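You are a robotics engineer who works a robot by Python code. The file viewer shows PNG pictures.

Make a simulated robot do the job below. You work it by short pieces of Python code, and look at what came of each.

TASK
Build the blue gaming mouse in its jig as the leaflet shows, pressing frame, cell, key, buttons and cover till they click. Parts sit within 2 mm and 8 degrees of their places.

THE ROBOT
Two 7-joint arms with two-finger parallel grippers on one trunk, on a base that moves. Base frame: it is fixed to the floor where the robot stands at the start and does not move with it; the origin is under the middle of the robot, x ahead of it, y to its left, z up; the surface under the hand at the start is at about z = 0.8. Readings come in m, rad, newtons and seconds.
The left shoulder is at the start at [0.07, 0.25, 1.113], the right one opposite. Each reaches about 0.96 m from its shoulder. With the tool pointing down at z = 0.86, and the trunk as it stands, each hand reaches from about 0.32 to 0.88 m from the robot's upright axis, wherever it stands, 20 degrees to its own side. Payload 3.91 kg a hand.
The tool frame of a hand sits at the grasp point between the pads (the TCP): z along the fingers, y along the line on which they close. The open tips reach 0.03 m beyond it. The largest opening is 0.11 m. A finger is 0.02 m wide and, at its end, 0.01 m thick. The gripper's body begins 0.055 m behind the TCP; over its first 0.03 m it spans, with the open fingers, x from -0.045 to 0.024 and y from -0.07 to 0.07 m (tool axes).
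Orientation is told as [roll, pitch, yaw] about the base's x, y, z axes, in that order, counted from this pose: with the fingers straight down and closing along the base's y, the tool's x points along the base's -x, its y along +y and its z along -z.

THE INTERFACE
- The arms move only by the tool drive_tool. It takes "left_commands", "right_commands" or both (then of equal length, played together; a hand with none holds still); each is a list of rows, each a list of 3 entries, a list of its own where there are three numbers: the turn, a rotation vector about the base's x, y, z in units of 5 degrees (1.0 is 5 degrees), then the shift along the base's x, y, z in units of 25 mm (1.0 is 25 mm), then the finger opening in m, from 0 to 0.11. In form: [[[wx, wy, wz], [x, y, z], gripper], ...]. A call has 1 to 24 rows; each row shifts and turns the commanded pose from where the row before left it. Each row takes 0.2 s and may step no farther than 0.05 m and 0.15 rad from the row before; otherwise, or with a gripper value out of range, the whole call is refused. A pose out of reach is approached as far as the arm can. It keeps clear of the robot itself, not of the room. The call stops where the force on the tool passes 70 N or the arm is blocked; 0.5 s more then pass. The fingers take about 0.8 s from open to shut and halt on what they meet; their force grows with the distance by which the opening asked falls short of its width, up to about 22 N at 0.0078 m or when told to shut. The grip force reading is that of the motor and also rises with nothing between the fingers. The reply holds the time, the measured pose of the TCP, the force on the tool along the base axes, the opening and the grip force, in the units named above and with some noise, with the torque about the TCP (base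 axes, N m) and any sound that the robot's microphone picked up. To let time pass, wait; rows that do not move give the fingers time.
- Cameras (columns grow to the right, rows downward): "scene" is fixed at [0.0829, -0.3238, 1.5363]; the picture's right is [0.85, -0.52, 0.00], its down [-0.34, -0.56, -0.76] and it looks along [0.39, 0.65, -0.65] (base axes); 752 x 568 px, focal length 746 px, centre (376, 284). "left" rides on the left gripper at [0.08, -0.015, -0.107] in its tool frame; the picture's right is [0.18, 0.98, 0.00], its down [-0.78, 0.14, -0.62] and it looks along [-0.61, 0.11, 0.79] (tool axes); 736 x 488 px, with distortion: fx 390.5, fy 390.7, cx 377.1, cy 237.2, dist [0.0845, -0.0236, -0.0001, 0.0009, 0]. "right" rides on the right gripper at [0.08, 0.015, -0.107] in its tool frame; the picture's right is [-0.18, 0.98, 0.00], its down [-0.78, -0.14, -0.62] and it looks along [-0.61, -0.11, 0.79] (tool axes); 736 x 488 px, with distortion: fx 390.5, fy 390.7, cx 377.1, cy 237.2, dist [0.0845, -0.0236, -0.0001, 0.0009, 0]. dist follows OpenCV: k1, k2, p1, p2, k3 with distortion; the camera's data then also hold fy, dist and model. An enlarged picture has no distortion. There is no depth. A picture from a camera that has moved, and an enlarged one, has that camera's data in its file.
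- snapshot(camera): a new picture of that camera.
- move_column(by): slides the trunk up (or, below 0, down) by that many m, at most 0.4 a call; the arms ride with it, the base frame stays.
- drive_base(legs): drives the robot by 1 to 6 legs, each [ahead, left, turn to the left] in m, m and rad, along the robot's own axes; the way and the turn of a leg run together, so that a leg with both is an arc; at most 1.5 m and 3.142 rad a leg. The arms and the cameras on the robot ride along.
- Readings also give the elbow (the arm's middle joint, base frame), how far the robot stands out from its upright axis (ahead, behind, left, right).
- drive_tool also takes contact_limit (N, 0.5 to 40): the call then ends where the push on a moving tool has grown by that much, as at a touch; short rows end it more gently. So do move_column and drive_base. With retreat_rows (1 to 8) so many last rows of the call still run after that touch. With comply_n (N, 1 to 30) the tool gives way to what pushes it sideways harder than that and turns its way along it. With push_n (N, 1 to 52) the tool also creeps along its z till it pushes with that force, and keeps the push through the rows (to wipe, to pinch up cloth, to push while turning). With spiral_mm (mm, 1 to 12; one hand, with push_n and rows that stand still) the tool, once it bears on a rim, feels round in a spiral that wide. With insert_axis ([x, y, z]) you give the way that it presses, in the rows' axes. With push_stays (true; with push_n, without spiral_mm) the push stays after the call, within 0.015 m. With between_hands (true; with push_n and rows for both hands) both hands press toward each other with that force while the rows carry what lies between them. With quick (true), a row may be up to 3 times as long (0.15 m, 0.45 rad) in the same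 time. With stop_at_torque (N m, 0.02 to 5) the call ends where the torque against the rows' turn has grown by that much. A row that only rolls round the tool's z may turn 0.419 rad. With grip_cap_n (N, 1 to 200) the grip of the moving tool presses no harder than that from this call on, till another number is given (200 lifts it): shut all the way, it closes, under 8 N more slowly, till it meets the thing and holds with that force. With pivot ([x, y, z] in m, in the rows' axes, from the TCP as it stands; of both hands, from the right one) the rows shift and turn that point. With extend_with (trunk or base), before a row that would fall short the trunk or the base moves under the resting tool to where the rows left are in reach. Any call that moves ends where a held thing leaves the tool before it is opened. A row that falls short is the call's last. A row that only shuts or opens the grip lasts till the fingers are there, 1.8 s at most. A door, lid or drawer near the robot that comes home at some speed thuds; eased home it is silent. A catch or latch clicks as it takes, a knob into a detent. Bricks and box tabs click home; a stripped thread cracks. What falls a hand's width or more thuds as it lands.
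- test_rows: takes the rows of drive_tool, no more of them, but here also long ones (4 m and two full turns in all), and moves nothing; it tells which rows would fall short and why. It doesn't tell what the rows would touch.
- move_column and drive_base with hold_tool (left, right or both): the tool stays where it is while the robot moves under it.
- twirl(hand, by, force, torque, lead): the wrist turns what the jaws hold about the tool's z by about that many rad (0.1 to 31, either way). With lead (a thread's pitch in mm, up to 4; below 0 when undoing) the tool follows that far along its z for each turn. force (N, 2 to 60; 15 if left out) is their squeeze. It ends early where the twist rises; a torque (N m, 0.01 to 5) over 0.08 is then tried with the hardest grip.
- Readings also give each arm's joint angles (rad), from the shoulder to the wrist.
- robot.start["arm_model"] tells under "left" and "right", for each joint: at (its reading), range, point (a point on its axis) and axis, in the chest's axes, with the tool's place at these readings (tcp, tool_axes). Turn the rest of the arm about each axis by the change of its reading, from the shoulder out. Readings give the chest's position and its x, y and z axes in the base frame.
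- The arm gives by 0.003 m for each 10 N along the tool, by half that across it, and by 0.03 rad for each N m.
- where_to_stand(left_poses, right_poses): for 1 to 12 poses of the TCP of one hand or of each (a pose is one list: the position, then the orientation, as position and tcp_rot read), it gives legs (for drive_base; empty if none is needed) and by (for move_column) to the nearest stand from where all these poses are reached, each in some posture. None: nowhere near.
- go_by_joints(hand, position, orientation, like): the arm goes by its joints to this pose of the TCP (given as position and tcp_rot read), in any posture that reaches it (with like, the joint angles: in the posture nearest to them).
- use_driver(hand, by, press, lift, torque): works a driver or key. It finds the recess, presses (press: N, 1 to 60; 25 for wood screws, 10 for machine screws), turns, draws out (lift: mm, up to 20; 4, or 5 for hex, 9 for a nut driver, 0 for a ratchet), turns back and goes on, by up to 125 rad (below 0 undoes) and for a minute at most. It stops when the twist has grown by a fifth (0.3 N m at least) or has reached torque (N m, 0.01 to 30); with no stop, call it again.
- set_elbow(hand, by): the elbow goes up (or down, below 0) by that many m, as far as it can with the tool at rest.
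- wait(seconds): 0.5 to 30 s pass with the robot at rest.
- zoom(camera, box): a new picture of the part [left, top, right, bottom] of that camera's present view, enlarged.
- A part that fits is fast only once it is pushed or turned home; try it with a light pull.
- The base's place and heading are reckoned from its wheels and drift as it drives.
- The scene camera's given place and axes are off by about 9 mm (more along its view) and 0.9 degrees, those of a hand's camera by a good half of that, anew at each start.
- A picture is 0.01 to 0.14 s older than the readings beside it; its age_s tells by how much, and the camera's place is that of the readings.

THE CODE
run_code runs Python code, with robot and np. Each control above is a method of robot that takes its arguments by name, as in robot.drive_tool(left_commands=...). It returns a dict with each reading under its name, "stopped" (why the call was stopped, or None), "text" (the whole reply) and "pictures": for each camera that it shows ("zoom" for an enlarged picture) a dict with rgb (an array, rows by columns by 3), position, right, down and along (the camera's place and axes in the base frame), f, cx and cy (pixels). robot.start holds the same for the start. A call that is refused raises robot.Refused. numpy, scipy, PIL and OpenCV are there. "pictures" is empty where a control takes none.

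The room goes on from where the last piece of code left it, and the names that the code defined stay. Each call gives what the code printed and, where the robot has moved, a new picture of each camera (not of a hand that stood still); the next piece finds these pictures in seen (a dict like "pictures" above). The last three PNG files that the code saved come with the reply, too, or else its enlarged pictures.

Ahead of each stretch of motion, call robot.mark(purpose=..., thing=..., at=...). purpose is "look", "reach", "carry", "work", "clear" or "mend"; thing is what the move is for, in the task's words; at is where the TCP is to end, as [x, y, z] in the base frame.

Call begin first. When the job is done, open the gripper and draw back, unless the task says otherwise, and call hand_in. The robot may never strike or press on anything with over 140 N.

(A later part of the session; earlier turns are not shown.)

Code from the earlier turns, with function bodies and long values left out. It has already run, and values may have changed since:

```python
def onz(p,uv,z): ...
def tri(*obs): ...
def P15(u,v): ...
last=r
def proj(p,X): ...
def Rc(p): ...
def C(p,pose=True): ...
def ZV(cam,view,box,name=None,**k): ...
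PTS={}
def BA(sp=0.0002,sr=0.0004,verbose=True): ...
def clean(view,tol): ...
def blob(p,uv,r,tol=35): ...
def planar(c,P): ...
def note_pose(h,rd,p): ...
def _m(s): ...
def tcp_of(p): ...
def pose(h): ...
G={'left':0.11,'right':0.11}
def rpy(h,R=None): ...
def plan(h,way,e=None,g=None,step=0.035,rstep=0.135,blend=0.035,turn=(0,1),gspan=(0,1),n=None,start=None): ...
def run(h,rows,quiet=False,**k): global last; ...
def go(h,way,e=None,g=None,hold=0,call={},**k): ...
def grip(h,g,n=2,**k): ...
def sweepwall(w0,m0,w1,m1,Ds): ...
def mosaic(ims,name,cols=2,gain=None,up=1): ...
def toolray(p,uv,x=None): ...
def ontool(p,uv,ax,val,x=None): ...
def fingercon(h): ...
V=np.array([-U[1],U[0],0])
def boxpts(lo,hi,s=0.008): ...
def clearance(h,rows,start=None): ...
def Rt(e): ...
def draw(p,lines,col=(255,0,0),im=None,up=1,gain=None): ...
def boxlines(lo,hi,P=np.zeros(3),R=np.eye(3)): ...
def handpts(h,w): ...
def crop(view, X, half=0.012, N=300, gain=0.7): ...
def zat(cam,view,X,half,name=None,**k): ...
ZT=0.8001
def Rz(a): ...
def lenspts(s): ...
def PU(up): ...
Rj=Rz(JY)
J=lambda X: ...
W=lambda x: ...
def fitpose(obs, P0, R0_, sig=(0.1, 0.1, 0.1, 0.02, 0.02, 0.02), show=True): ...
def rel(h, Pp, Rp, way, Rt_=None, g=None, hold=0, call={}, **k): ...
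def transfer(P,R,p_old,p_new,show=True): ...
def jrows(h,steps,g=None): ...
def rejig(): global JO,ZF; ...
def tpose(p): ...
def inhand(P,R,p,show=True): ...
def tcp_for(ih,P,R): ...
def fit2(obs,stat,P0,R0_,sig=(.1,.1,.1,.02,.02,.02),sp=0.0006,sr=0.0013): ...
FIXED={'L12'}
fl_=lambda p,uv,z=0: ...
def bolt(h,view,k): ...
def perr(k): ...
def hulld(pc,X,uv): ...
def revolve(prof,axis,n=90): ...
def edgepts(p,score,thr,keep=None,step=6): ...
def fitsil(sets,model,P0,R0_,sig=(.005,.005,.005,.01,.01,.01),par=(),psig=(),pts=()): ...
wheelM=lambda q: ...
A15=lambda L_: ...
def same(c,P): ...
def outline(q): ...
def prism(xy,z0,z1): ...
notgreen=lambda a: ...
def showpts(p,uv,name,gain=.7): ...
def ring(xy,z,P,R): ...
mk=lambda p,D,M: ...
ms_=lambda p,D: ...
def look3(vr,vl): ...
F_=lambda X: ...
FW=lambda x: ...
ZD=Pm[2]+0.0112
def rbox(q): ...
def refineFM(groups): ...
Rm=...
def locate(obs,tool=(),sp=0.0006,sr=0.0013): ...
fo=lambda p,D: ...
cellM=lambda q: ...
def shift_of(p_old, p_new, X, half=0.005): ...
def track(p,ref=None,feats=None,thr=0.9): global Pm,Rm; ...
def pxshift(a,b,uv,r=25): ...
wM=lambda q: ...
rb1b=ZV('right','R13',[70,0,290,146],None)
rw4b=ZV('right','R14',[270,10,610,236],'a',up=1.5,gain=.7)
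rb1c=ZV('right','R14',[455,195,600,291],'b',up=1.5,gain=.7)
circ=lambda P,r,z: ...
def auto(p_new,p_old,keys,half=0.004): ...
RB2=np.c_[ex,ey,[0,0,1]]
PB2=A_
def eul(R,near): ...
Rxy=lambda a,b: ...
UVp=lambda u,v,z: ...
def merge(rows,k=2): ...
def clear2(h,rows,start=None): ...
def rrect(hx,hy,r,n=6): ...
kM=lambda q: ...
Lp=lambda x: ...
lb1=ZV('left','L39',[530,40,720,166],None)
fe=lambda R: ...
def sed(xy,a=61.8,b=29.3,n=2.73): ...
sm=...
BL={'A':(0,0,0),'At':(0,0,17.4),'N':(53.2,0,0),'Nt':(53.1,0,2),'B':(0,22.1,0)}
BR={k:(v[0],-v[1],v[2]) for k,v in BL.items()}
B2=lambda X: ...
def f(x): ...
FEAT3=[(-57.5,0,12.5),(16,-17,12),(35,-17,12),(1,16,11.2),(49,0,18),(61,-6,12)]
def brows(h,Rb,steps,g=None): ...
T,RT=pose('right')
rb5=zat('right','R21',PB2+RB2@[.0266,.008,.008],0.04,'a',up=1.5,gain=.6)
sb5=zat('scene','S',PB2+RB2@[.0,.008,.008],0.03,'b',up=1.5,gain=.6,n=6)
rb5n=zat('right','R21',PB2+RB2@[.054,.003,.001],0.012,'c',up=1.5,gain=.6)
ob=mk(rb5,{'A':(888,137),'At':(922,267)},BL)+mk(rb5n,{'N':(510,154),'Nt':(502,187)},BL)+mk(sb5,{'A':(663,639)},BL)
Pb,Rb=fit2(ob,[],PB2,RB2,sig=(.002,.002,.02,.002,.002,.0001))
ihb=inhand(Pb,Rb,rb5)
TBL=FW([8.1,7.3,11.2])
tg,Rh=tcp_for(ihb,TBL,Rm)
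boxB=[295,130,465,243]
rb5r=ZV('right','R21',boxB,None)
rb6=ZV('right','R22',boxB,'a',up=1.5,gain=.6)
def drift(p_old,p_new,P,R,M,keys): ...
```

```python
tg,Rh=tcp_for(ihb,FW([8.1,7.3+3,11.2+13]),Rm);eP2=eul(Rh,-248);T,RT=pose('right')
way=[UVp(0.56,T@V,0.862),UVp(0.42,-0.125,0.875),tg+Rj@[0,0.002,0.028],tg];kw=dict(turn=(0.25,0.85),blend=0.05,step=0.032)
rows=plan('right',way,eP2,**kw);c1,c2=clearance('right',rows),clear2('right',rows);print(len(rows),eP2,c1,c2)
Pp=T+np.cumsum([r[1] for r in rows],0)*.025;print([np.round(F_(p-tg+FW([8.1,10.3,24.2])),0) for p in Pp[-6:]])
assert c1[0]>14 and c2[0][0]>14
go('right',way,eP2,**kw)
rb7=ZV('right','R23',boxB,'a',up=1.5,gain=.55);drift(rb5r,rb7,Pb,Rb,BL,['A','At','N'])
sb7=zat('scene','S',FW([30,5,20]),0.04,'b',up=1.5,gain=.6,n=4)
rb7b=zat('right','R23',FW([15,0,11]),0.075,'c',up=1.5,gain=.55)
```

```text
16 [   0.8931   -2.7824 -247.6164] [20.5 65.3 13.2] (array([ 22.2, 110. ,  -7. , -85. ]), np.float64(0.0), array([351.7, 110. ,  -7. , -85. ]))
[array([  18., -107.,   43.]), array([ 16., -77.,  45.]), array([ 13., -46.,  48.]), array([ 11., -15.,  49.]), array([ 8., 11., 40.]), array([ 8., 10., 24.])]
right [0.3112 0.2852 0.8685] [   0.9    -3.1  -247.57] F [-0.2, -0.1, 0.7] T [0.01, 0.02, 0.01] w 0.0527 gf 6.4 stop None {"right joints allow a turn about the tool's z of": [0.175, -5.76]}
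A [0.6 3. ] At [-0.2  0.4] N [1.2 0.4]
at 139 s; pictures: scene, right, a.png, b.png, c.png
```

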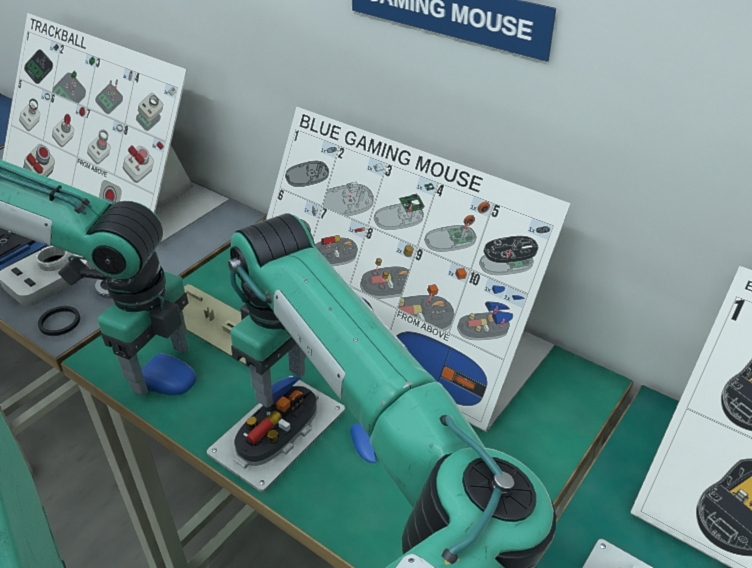

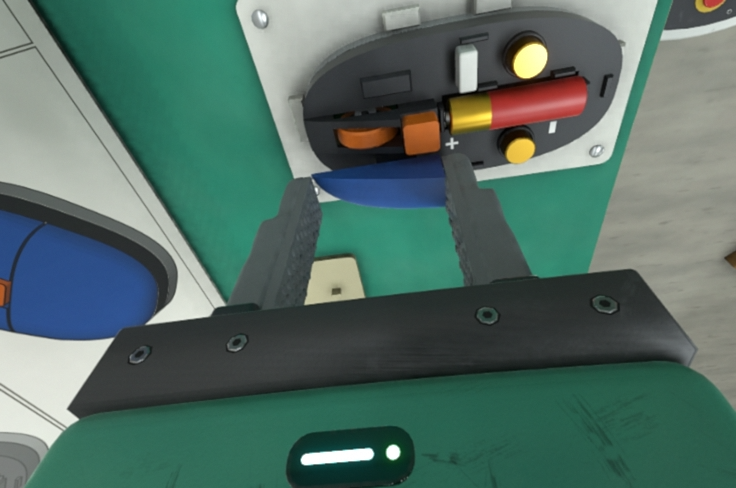

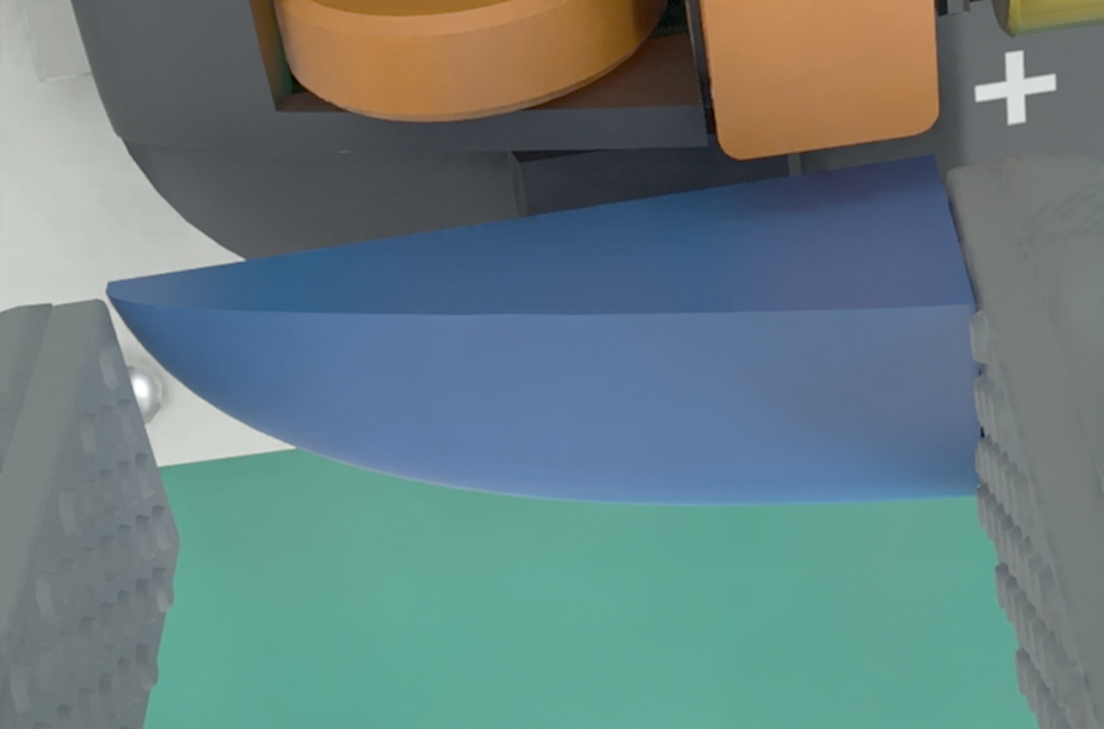

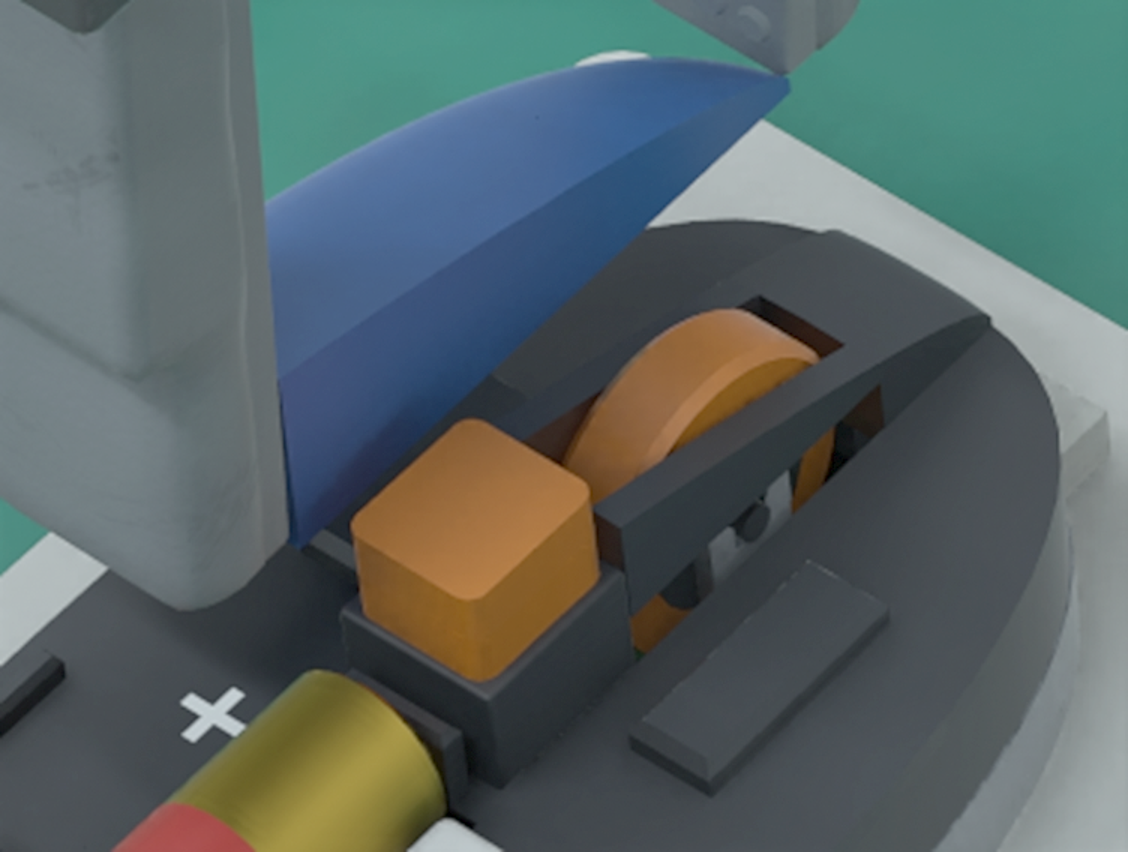

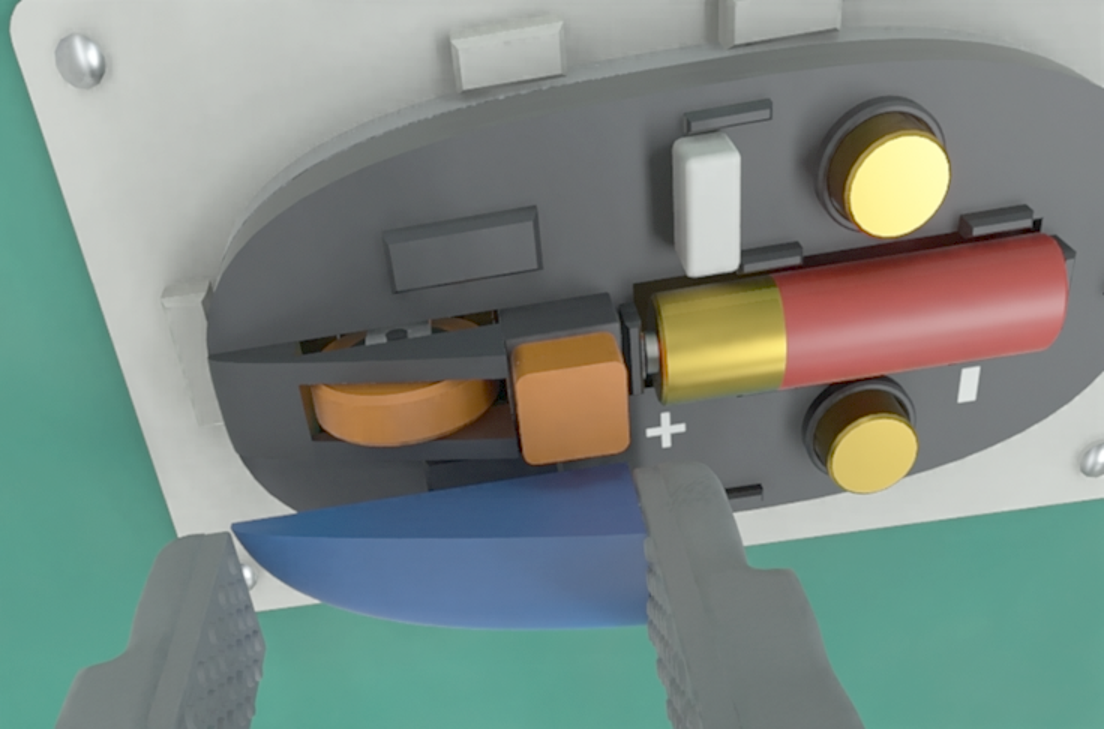

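```python
st=fo(rb7,{'plus':(1016,87),'wwL':(276,110),'railL':(709,146)})+fo(rb7b,{'minus':(968.5,384),'padR':(383,232),'padRr':(536,205),'wwR':(299,385),'trFR':(633,283)})
P2,R2=transfer(Pb,Rb,rb5,rb7)
HB={'A':(935,154),'At':(974,304),'N':(108,282),'Nt':(106,294)}
ob=mk(rb7,HB,BL)+mk(sb7,{'A':(300,548),'At':(281,381),'N':(791,91)},BL)
P3,R3=fit2(ob,st,P2,R2,sig=(.01,.01,.01,.003,.003,.003));print(F_(P3),fe(R3),'nose',F_(P3+R3@[.0532,0,0]))
ihb=inhand(P3,R3,rb7);T,RT=tpose(rb7)
for m in[(10,26.4,30),(10,-26.4,30)]: print((T+RT@np.array(m)/1000-P3)@R3*1000)
print('spine nose',F_(tri((C(rb7),P15(117,133)),(C(sb7),P15(833,229)))[0]),'tower foot',F_(onz(C(rb7b),P15(610,293),ZD)),F_(onz(C(sb7),P15(503,785),ZD)))
```

```text
carried J [-9.28  9.93 30.19] rpy [ 0.29 -0.03  0.64]
fit J [-9.17 10.   30.79] rpy [0.69 0.48 1.11] res [0.03 0.08 0.08 0.19 0.05 0.09 0.12 0.01 0.15 0.19 0.06 0.13 0.09 0.08 0.18] {'R23': array([-0.3,  0.3, -0.3, -0.1,  0.3, -0.1])}
[ 8.33 10.59 24.39] [0.72 0.52 0.51] nose [61.53 11.07 23.91]
in hand [10.48 26.49 31.01] [ -2.42  -0.44 -90.26]
[0.0955 0.4327 1.0315]
[52.8934  0.688   0.6389]
spine nose [61.03  7.48 11.83] tower foot [ 7.75 -6.63 11.17] [ 8.22 -6.76 11.16]
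at 139 s; pictures: none, as the robot has not moved
```

```python
def mv(h,p,P,R,way,Rt_,**k):
    T,RT=tpose(p);dR=Rt_@R.T
    return go(h,[np.array(w)+dR@(T-P) for w in way],rpy(h,dR@RT),start=(T,RT),**k)
mv('right',rb7,P3,R3,[FW([8.1,7.85,15.4])],Rm@Rxy(.15,.1),step=0.005)
boxB2=[285,85,485,218]
rb8=ZV('right','R24',boxB2,'a',up=1.5,gain=.55)
sb8=zat('scene','S',FW([30,5,20]),0.04,'b',up=1.5,gain=.6,n=4)
rb8b=zat('right','R24',FW([15,0,11]),0.075,'c',up=1.5,gain=.55)
```

```text
right [0.3105 0.283  0.8602] [   0.72   -2.59 -248.06] F [-0.8, -0.6, -0.6] T [0.0, -0.02, 0.0] w 0.0527 gf 6.8 stop None {"right joints allow a turn about the tool's z of": [0.175, -5.76]}
at 140 s; pictures: scene, right, a.png, b.png, c.png
```

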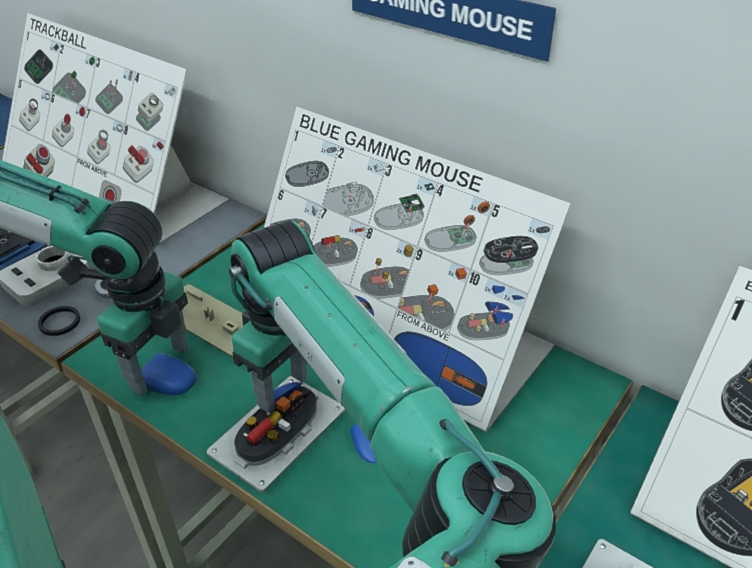

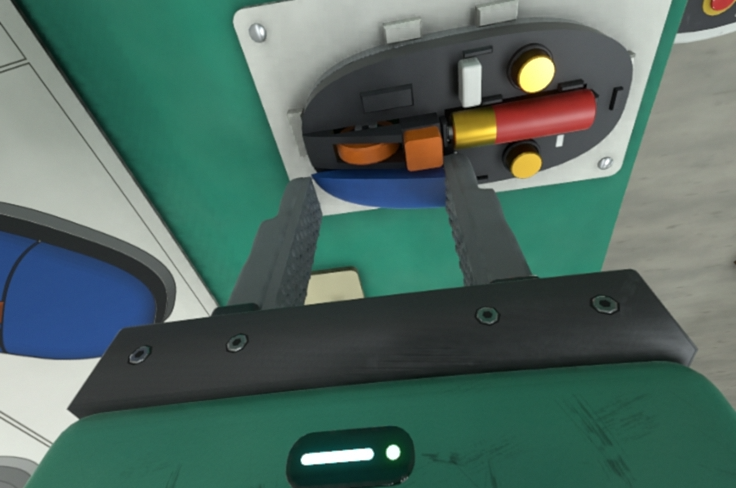

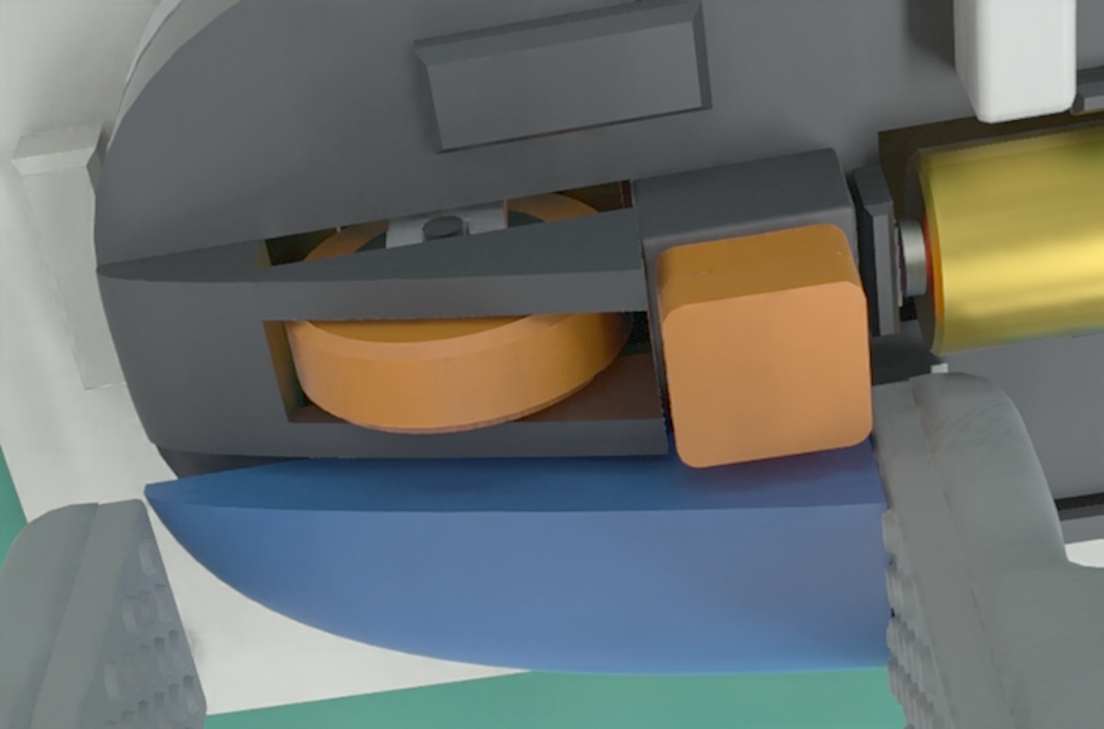

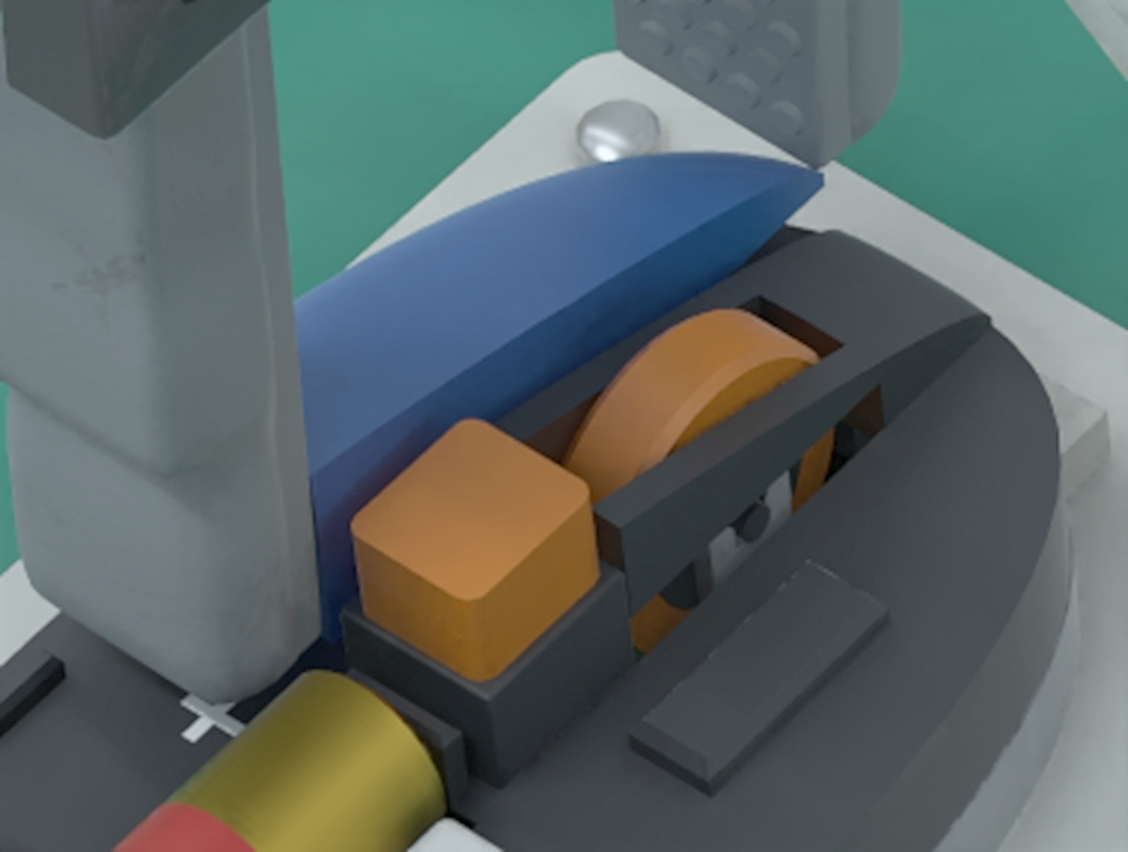

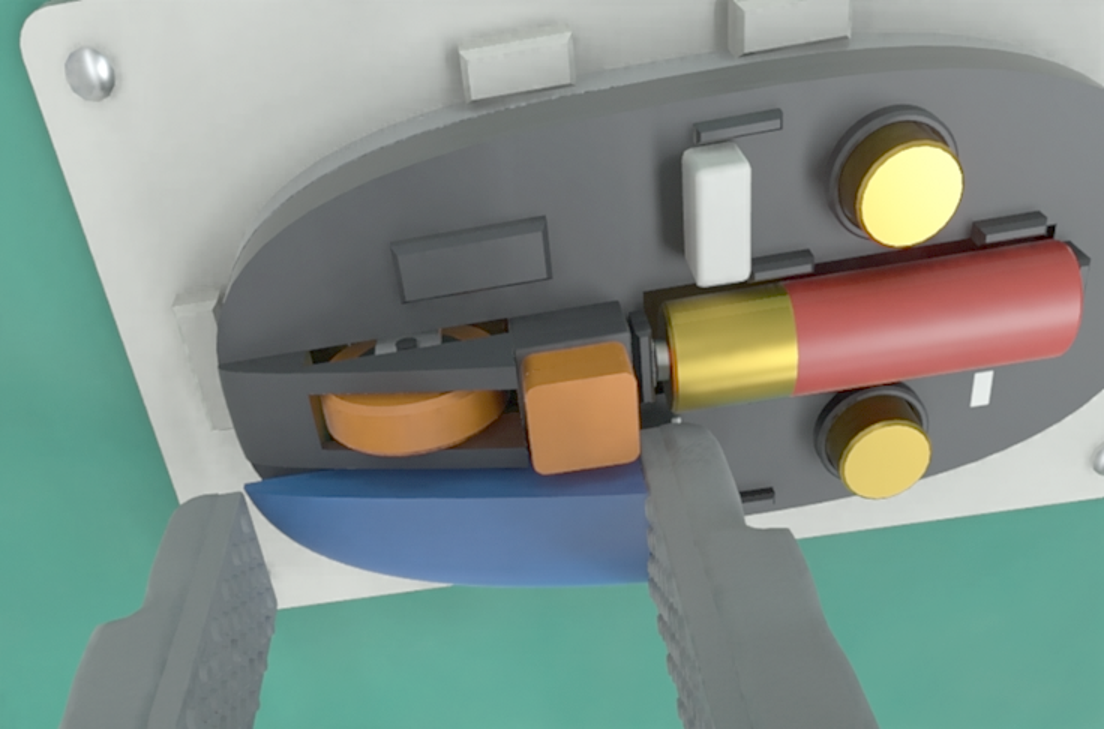

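```python
st=fo(rb8,{'wwL':(288,421),'wwR':(263,321),'railL':(669,454),'padR':(413,42),'trFR':(878,132)})+fo(rb8b,{'minus':(981.5,389),'padRr':(546,215)})
P2,R2=transfer(P3,R3,rb7,rb8)
ob=mk(rb8,{'At':(885,503),'N':(146,485),'Nt':(144,495)},BL)+mk(sb8,{'A':(332,643),'At':(313,475),'N':(824,185)},BL)
P4,R4=fit2(ob,st,P2,R2,sig=(.004,.004,.004,.003,.003,.003));print(F_(P4),fe(R4),'nose',F_(P4+R4@[.0532,0,0]))
inhand(P4,R4,rb8)
print('spine nose',F_(tri((C(rb8),P15(148,439)),(C(sb8),P15(833,229)))[0]),F_(tri((C(rb8),P15(97,273)),(C(sb8),P15(991,317)))[0]))
```

```text
carried J [-10.6    7.98  22.14] rpy [0.17 0.29 0.58]
fit J [-9.28  7.93 22.39] rpy [0.27 0.43 0.74] res [0.06 0.11 0.19 0.12 0.14 0.12 0.07 0.02 0.21 0.1  0.18 0.12 0.16] {'R24': array([-0.2, -0.5, -1.4, -1.2,  0.2,  0.2])}
[ 8.19  8.53 15.99] [0.3  0.47 0.15] nose [61.39  8.67 15.55]
in hand [10.59 26.5  30.75] [ -2.32  -0.22 -90.14]
spine nose [61.17  7.6  11.57] [61.07 -6.94 11.94]
at 140 s; pictures: none, as the robot has not moved
```

```python
run('right',brows('right',Rm,[(-0.15,-1.15,-1.2,0,-0.2,-0.1),(0,0,-1),(0,0,-1),(0,0,-0.8),(0,0,-0.8)]),contact_limit=2)
rb9=ZV('right','R25',boxB2,'a',up=1.5,gain=.55)
sb9=zat('scene','S',FW([30,5,20]),0.04,'b',up=1.5,gain=.6,n=4)
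```

```text
right [0.3124 0.2807 0.8543] [   0.66   -2.59 -248.03] F [-0.2, 0.1, 1.1] T [-0.03, 0.01, 0.0] w 0.0527 gf 6.8 stop None {"right joints allow a turn about the tool's z of": [0.175, -5.76]}
at 141 s; pictures: scene, right, a.png, b.png
```

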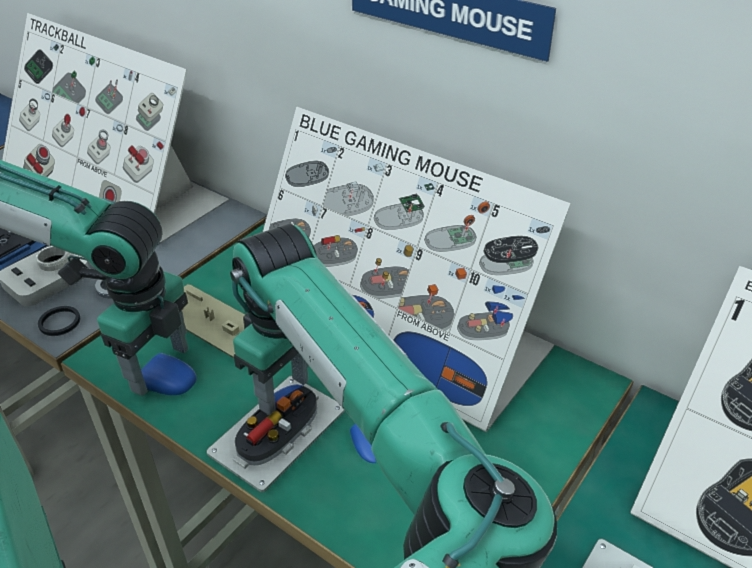

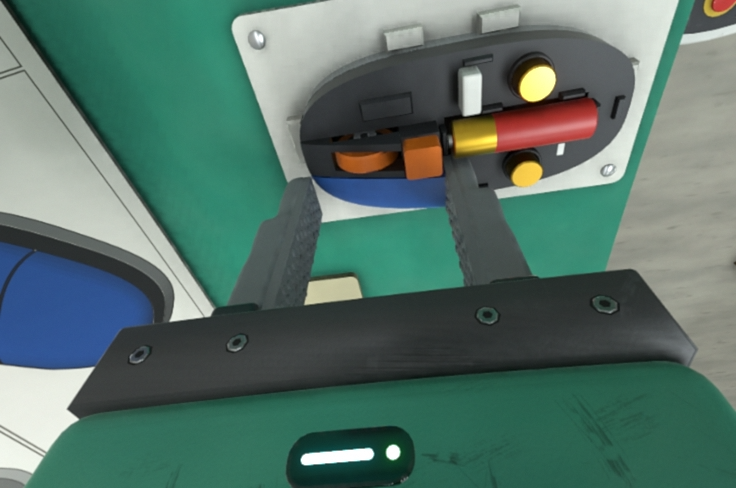

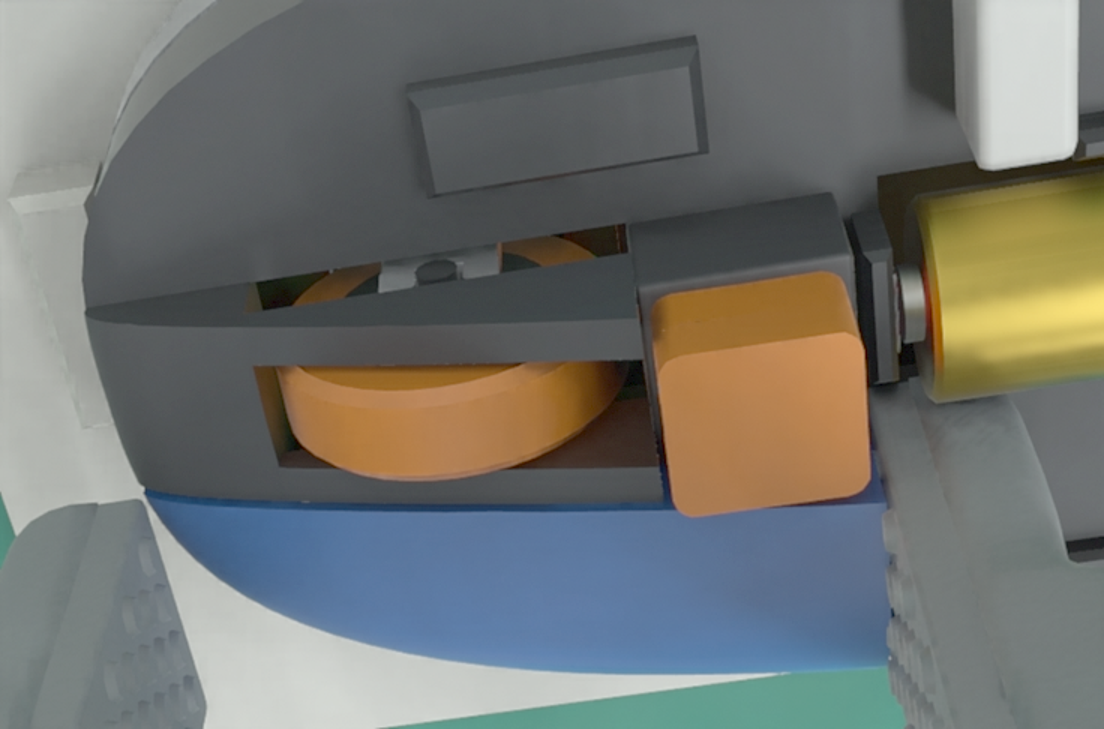

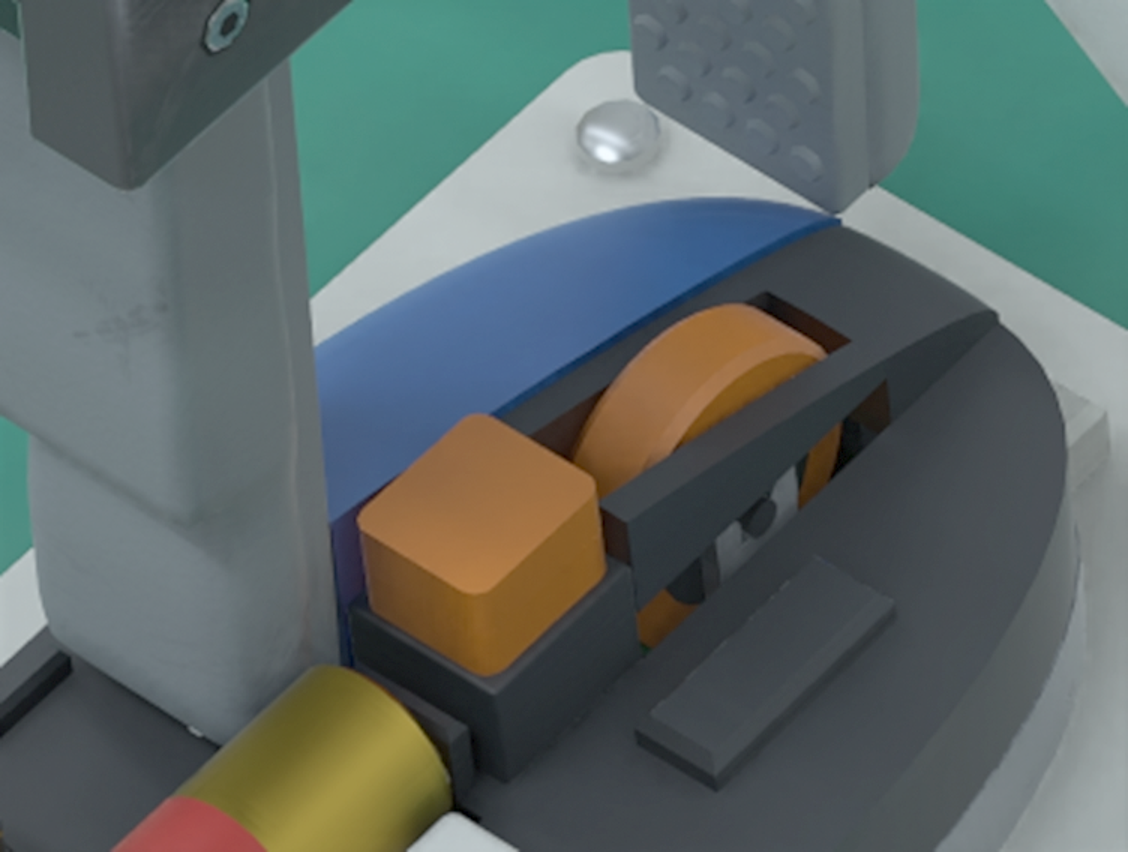

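```python
T,RT=pose('right')
robot.mark(purpose='work',thing='left button',at=[float(v) for v in T-[0,0,.001]])
run('right',brows('right',Rm,[(0,0,-0.6)]*4),contact_limit=5,grip_cap_n=12)
rb10=ZV('right','R26',boxB2,'a',up=1.5,gain=.55)
sb10=zat('scene','S',FW([30,5,20]),0.04,'b',up=1.5,gain=.6,n=4)
sb10b=zat('scene','S',FW([0,20,13]),0.02,'c',up=1.5,gain=.5,n=6)
```

```text
right [0.3114 0.2821 0.8539] [   0.52   -2.74 -247.98] F [0.8, 1.8, 5.9] T [-0.04, 0.09, 0.04] w 0.0525 gf 10.3 stop None {"right joints allow a turn about the tool's z of": [0.175, -5.76], 'heard': 'snap'}
at 142 s; pictures: scene, a.png, b.png, c.png
```

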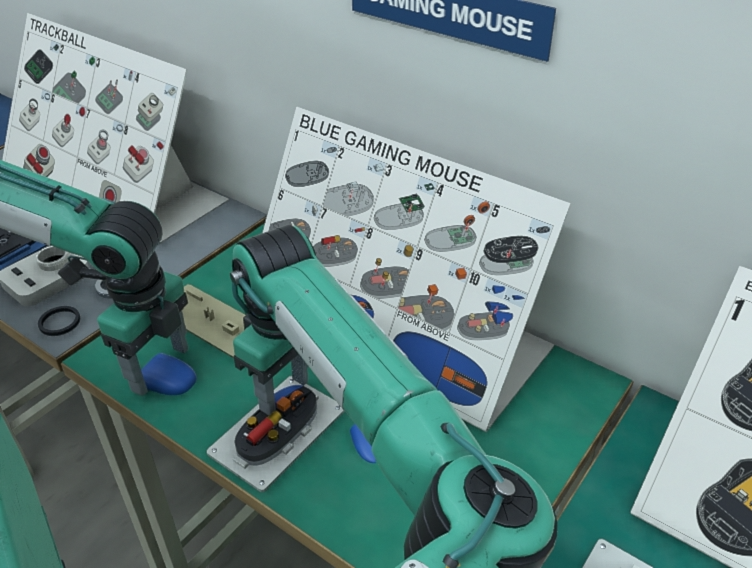

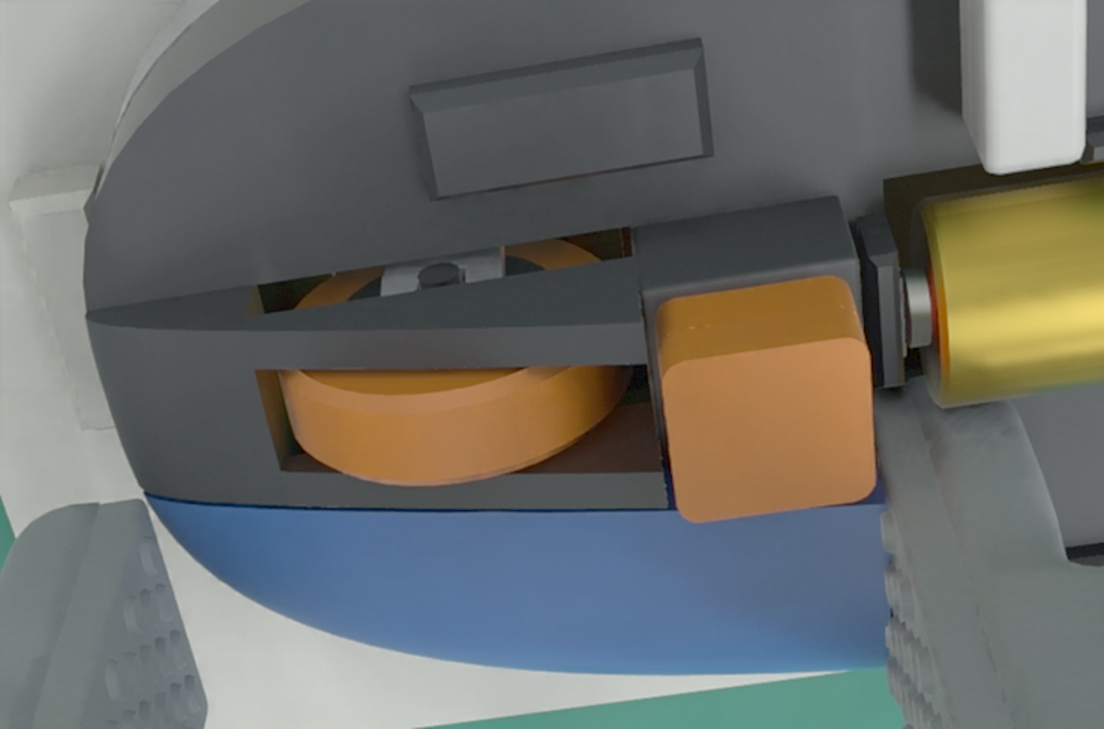

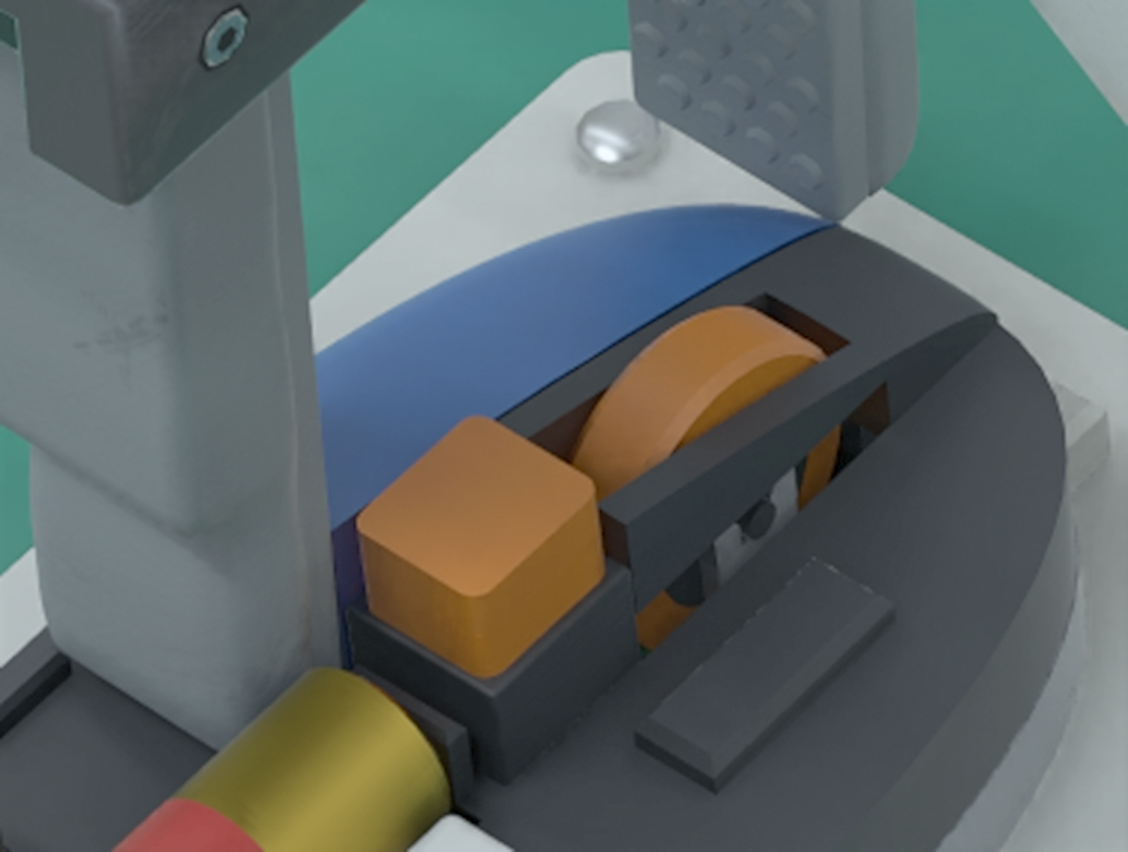

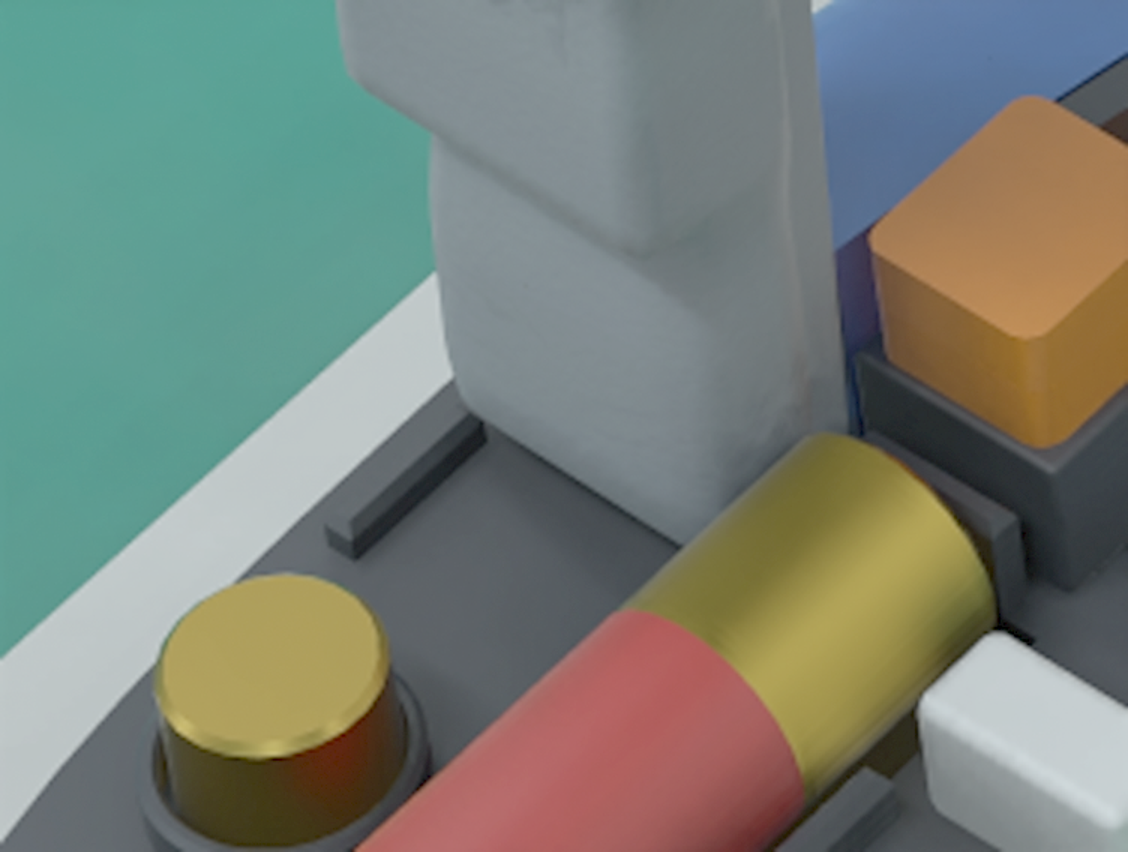

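```python
run('right',brows('right',Rm,[(0,0,1.6),(0,0,1.4),(0,0,0),(0,0,0)]))
rb11=ZV('right','R27',boxB2,'a',up=1.5,gain=.55)
sb11=zat('scene','S',FW([30,5,20]),0.04,'b',up=1.5,gain=.6,n=4)
for nm,x in [('key',(478,420)),('pad',(715,785)),('finger',(835,210)),('ww',(765,297)),('button',(335,528))]: print(nm,pxshift(sb10,sb11,P15(*x),14))
```

```text
right [0.3122 0.2808 0.855 ] [   0.41   -2.75 -248.02] F [0.6, 2.2, -1.0] T [0.12, -0.03, -0.04] w 0.0525 gf 10.7 stop None {'left_mean force': [0.26, 0.18, -0.01], 'right_mean force': [-0.63, 2.35, -0.82], "right joints allow a turn about the tool's z of": [0.175, -5.76]}
key [-3.8  0.6]
pad [-3.2  1.4]
finger [-3.2 -1. ]
ww [-3.6 -0.4]
button [-3.4  0.4]
at 143 s; pictures: scene, a.png, b.png
```

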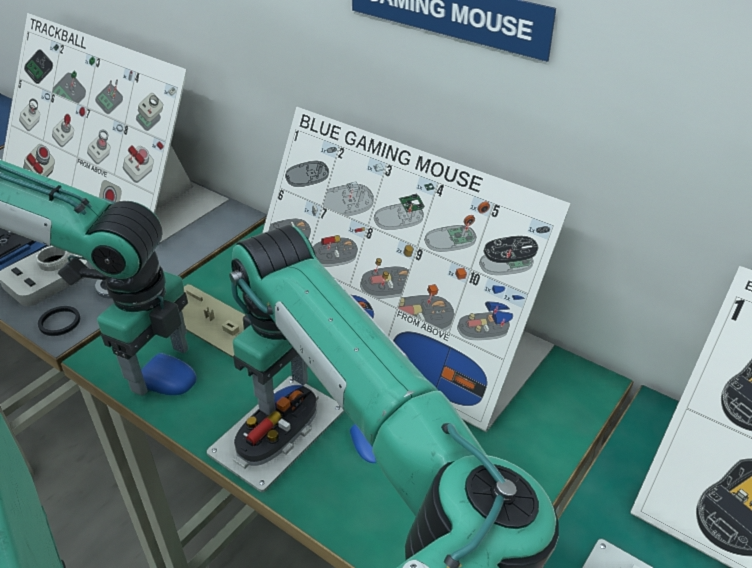

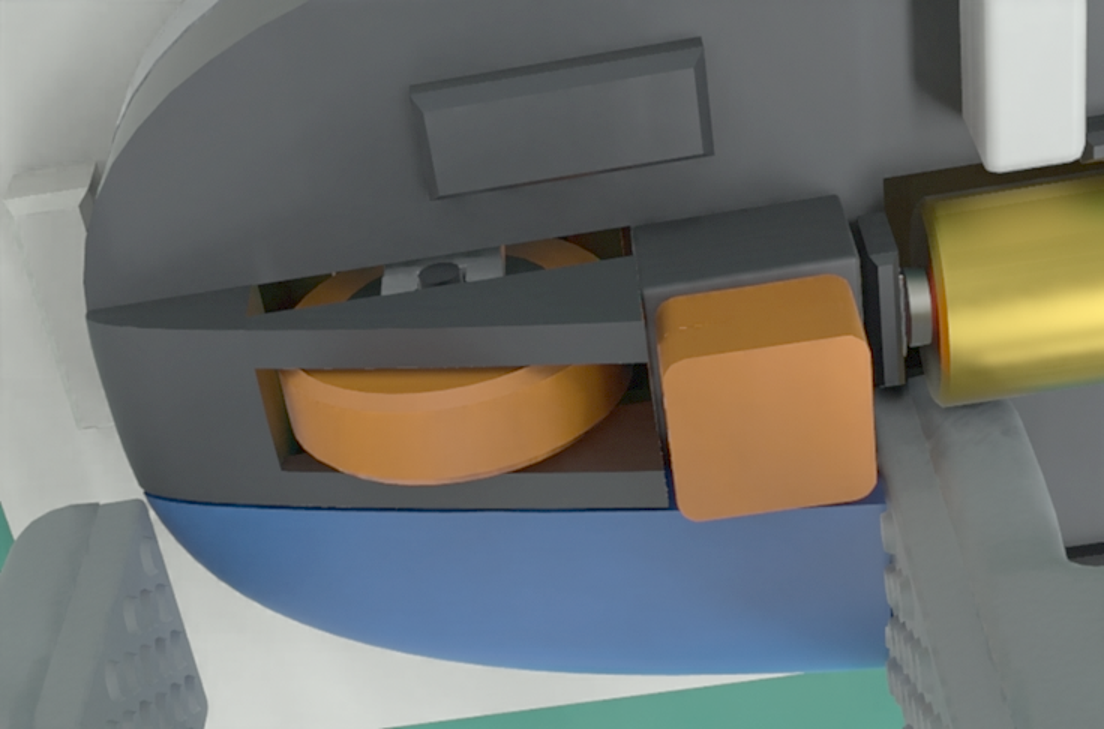

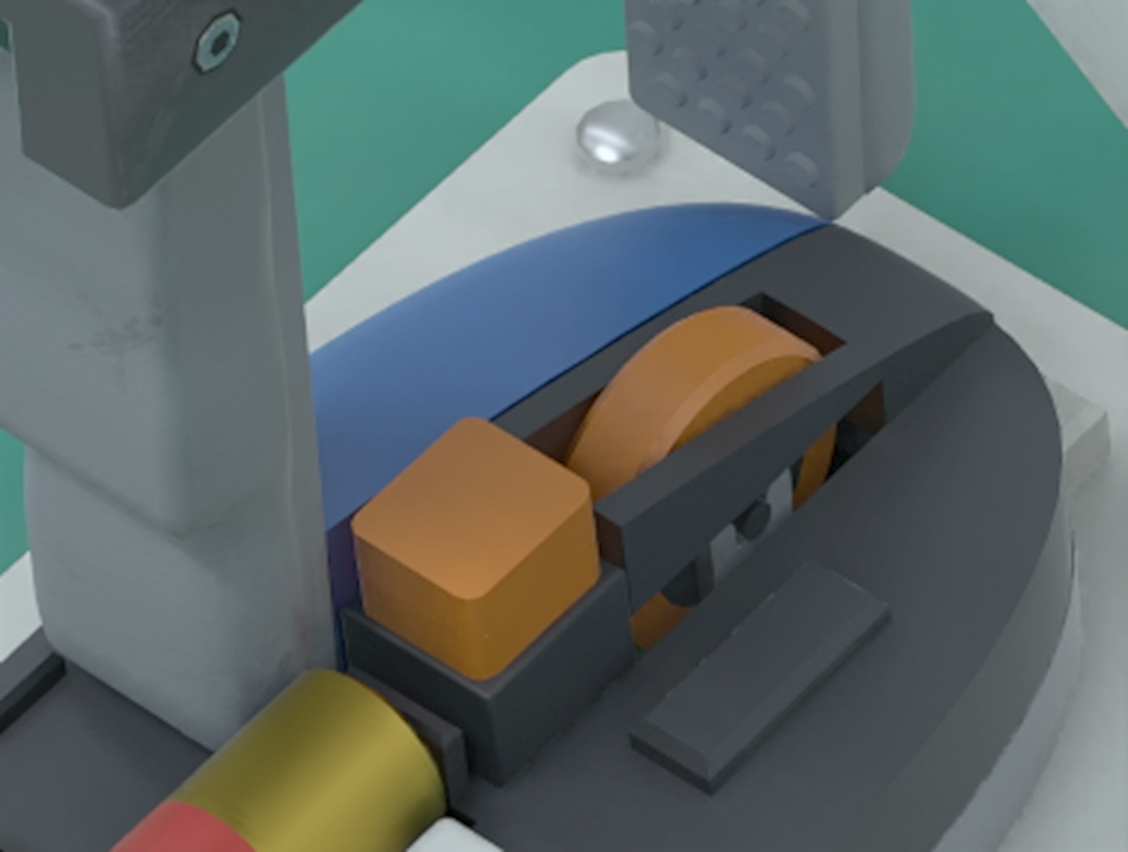

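```python
T,RT=pose('right')
robot.mark(purpose='clear',thing='left button',at=[float(v) for v in T+[0,0,.04]])
run('right',brows('right',Rm,[(0,0.2,-0.2),(0.7,0.5,0.8)],0.0567))
a=ZV('right','R28',boxB2,'a',up=1.5,gain=.55)
b=zat('scene','S',FW([20,10,18]),0.04,'b',up=1.5,gain=.6,n=4)
# right button pose from three views
ob=mk(rb1c,{'B':(583,132),'A':(790,261),'At':(876,407)},BR)+[(lb1,(181,184),BR['B']),(lb1,(385,52.5),BR['A']),(lb1,(475,98.5),BR['At'])]+mk(rb1b,{'A':(737,24),'At':(646,73),'N':(518,657)},BR)
FIXED|={'R14','L39'}
PB1,RB1=fit2(ob,[],np.array([0.3829,0.1961,ZT]),Rz(-110),sig=(.001,.001,.03,.003,.003,.0001))
phi=np.degrees(np.arctan2(22.1,53.2));RD=Rz(phi)
RG1=RD@Rxy(-2.5,0.7)@Rt(-90);Rh=RB1@RG1;eB1=eul(Rh,-177);print(eB1)
tipB1=np.array([26.6,-11.05,0])+RD@[0,-7.8,0]
tgB1=PB1+RB1@tipB1/1000-Rh@[0,0,.03]
print('plate edge',[J(onz(C(rw4b),P15(*x),0.8041)) for x in[(560,570),(800,538),(1020,511)]],J(PTS['boltFR']))
print('finger corners',[np.round(J(tgB1+Rh@np.array([x,y,30])/1000),1) for x in(-11,11) for y in(-44,44)])
```

```text
right [0.3118 0.2821 0.8559] [   0.42   -2.74 -248.08] F [0.0, 0.3, 0.0] T [-0.03, 0.0, 0.0] w 0.0564 gf 0.0 stop None {"right joints allow a turn about the tool's z of": [0.175, -5.76]}
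fit J [ 52.12 -89.28  -6.61] rpy [  -0.02    0.03 -131.23] res [0.31 0.26 0.31 0.14 0.36 0.25 0.08 0.07 0.19] {'R13': array([-1.3, -0.8, -0.9, -0.2,  1.4, -1.4])}
[  -0.7391   -2.5044 -177.5205]
plate edge [array([-13.5811, -49.4091,  -2.7977]), array([ 24.0157, -49.0524,  -2.7977]), array([ 57.3084, -49.1554,  -2.7977])] [ 53.8345 -39.8484  -1.1192]
finger corners [array([ 22.6, -54.3,  -5.6]), array([  -5.6, -137.7,   -6.7]), array([ 43.4, -61.3,  -6.5]), array([  15.2, -144.7,   -7.7])]
at 144 s; pictures: scene, right, a.png, b.png
```

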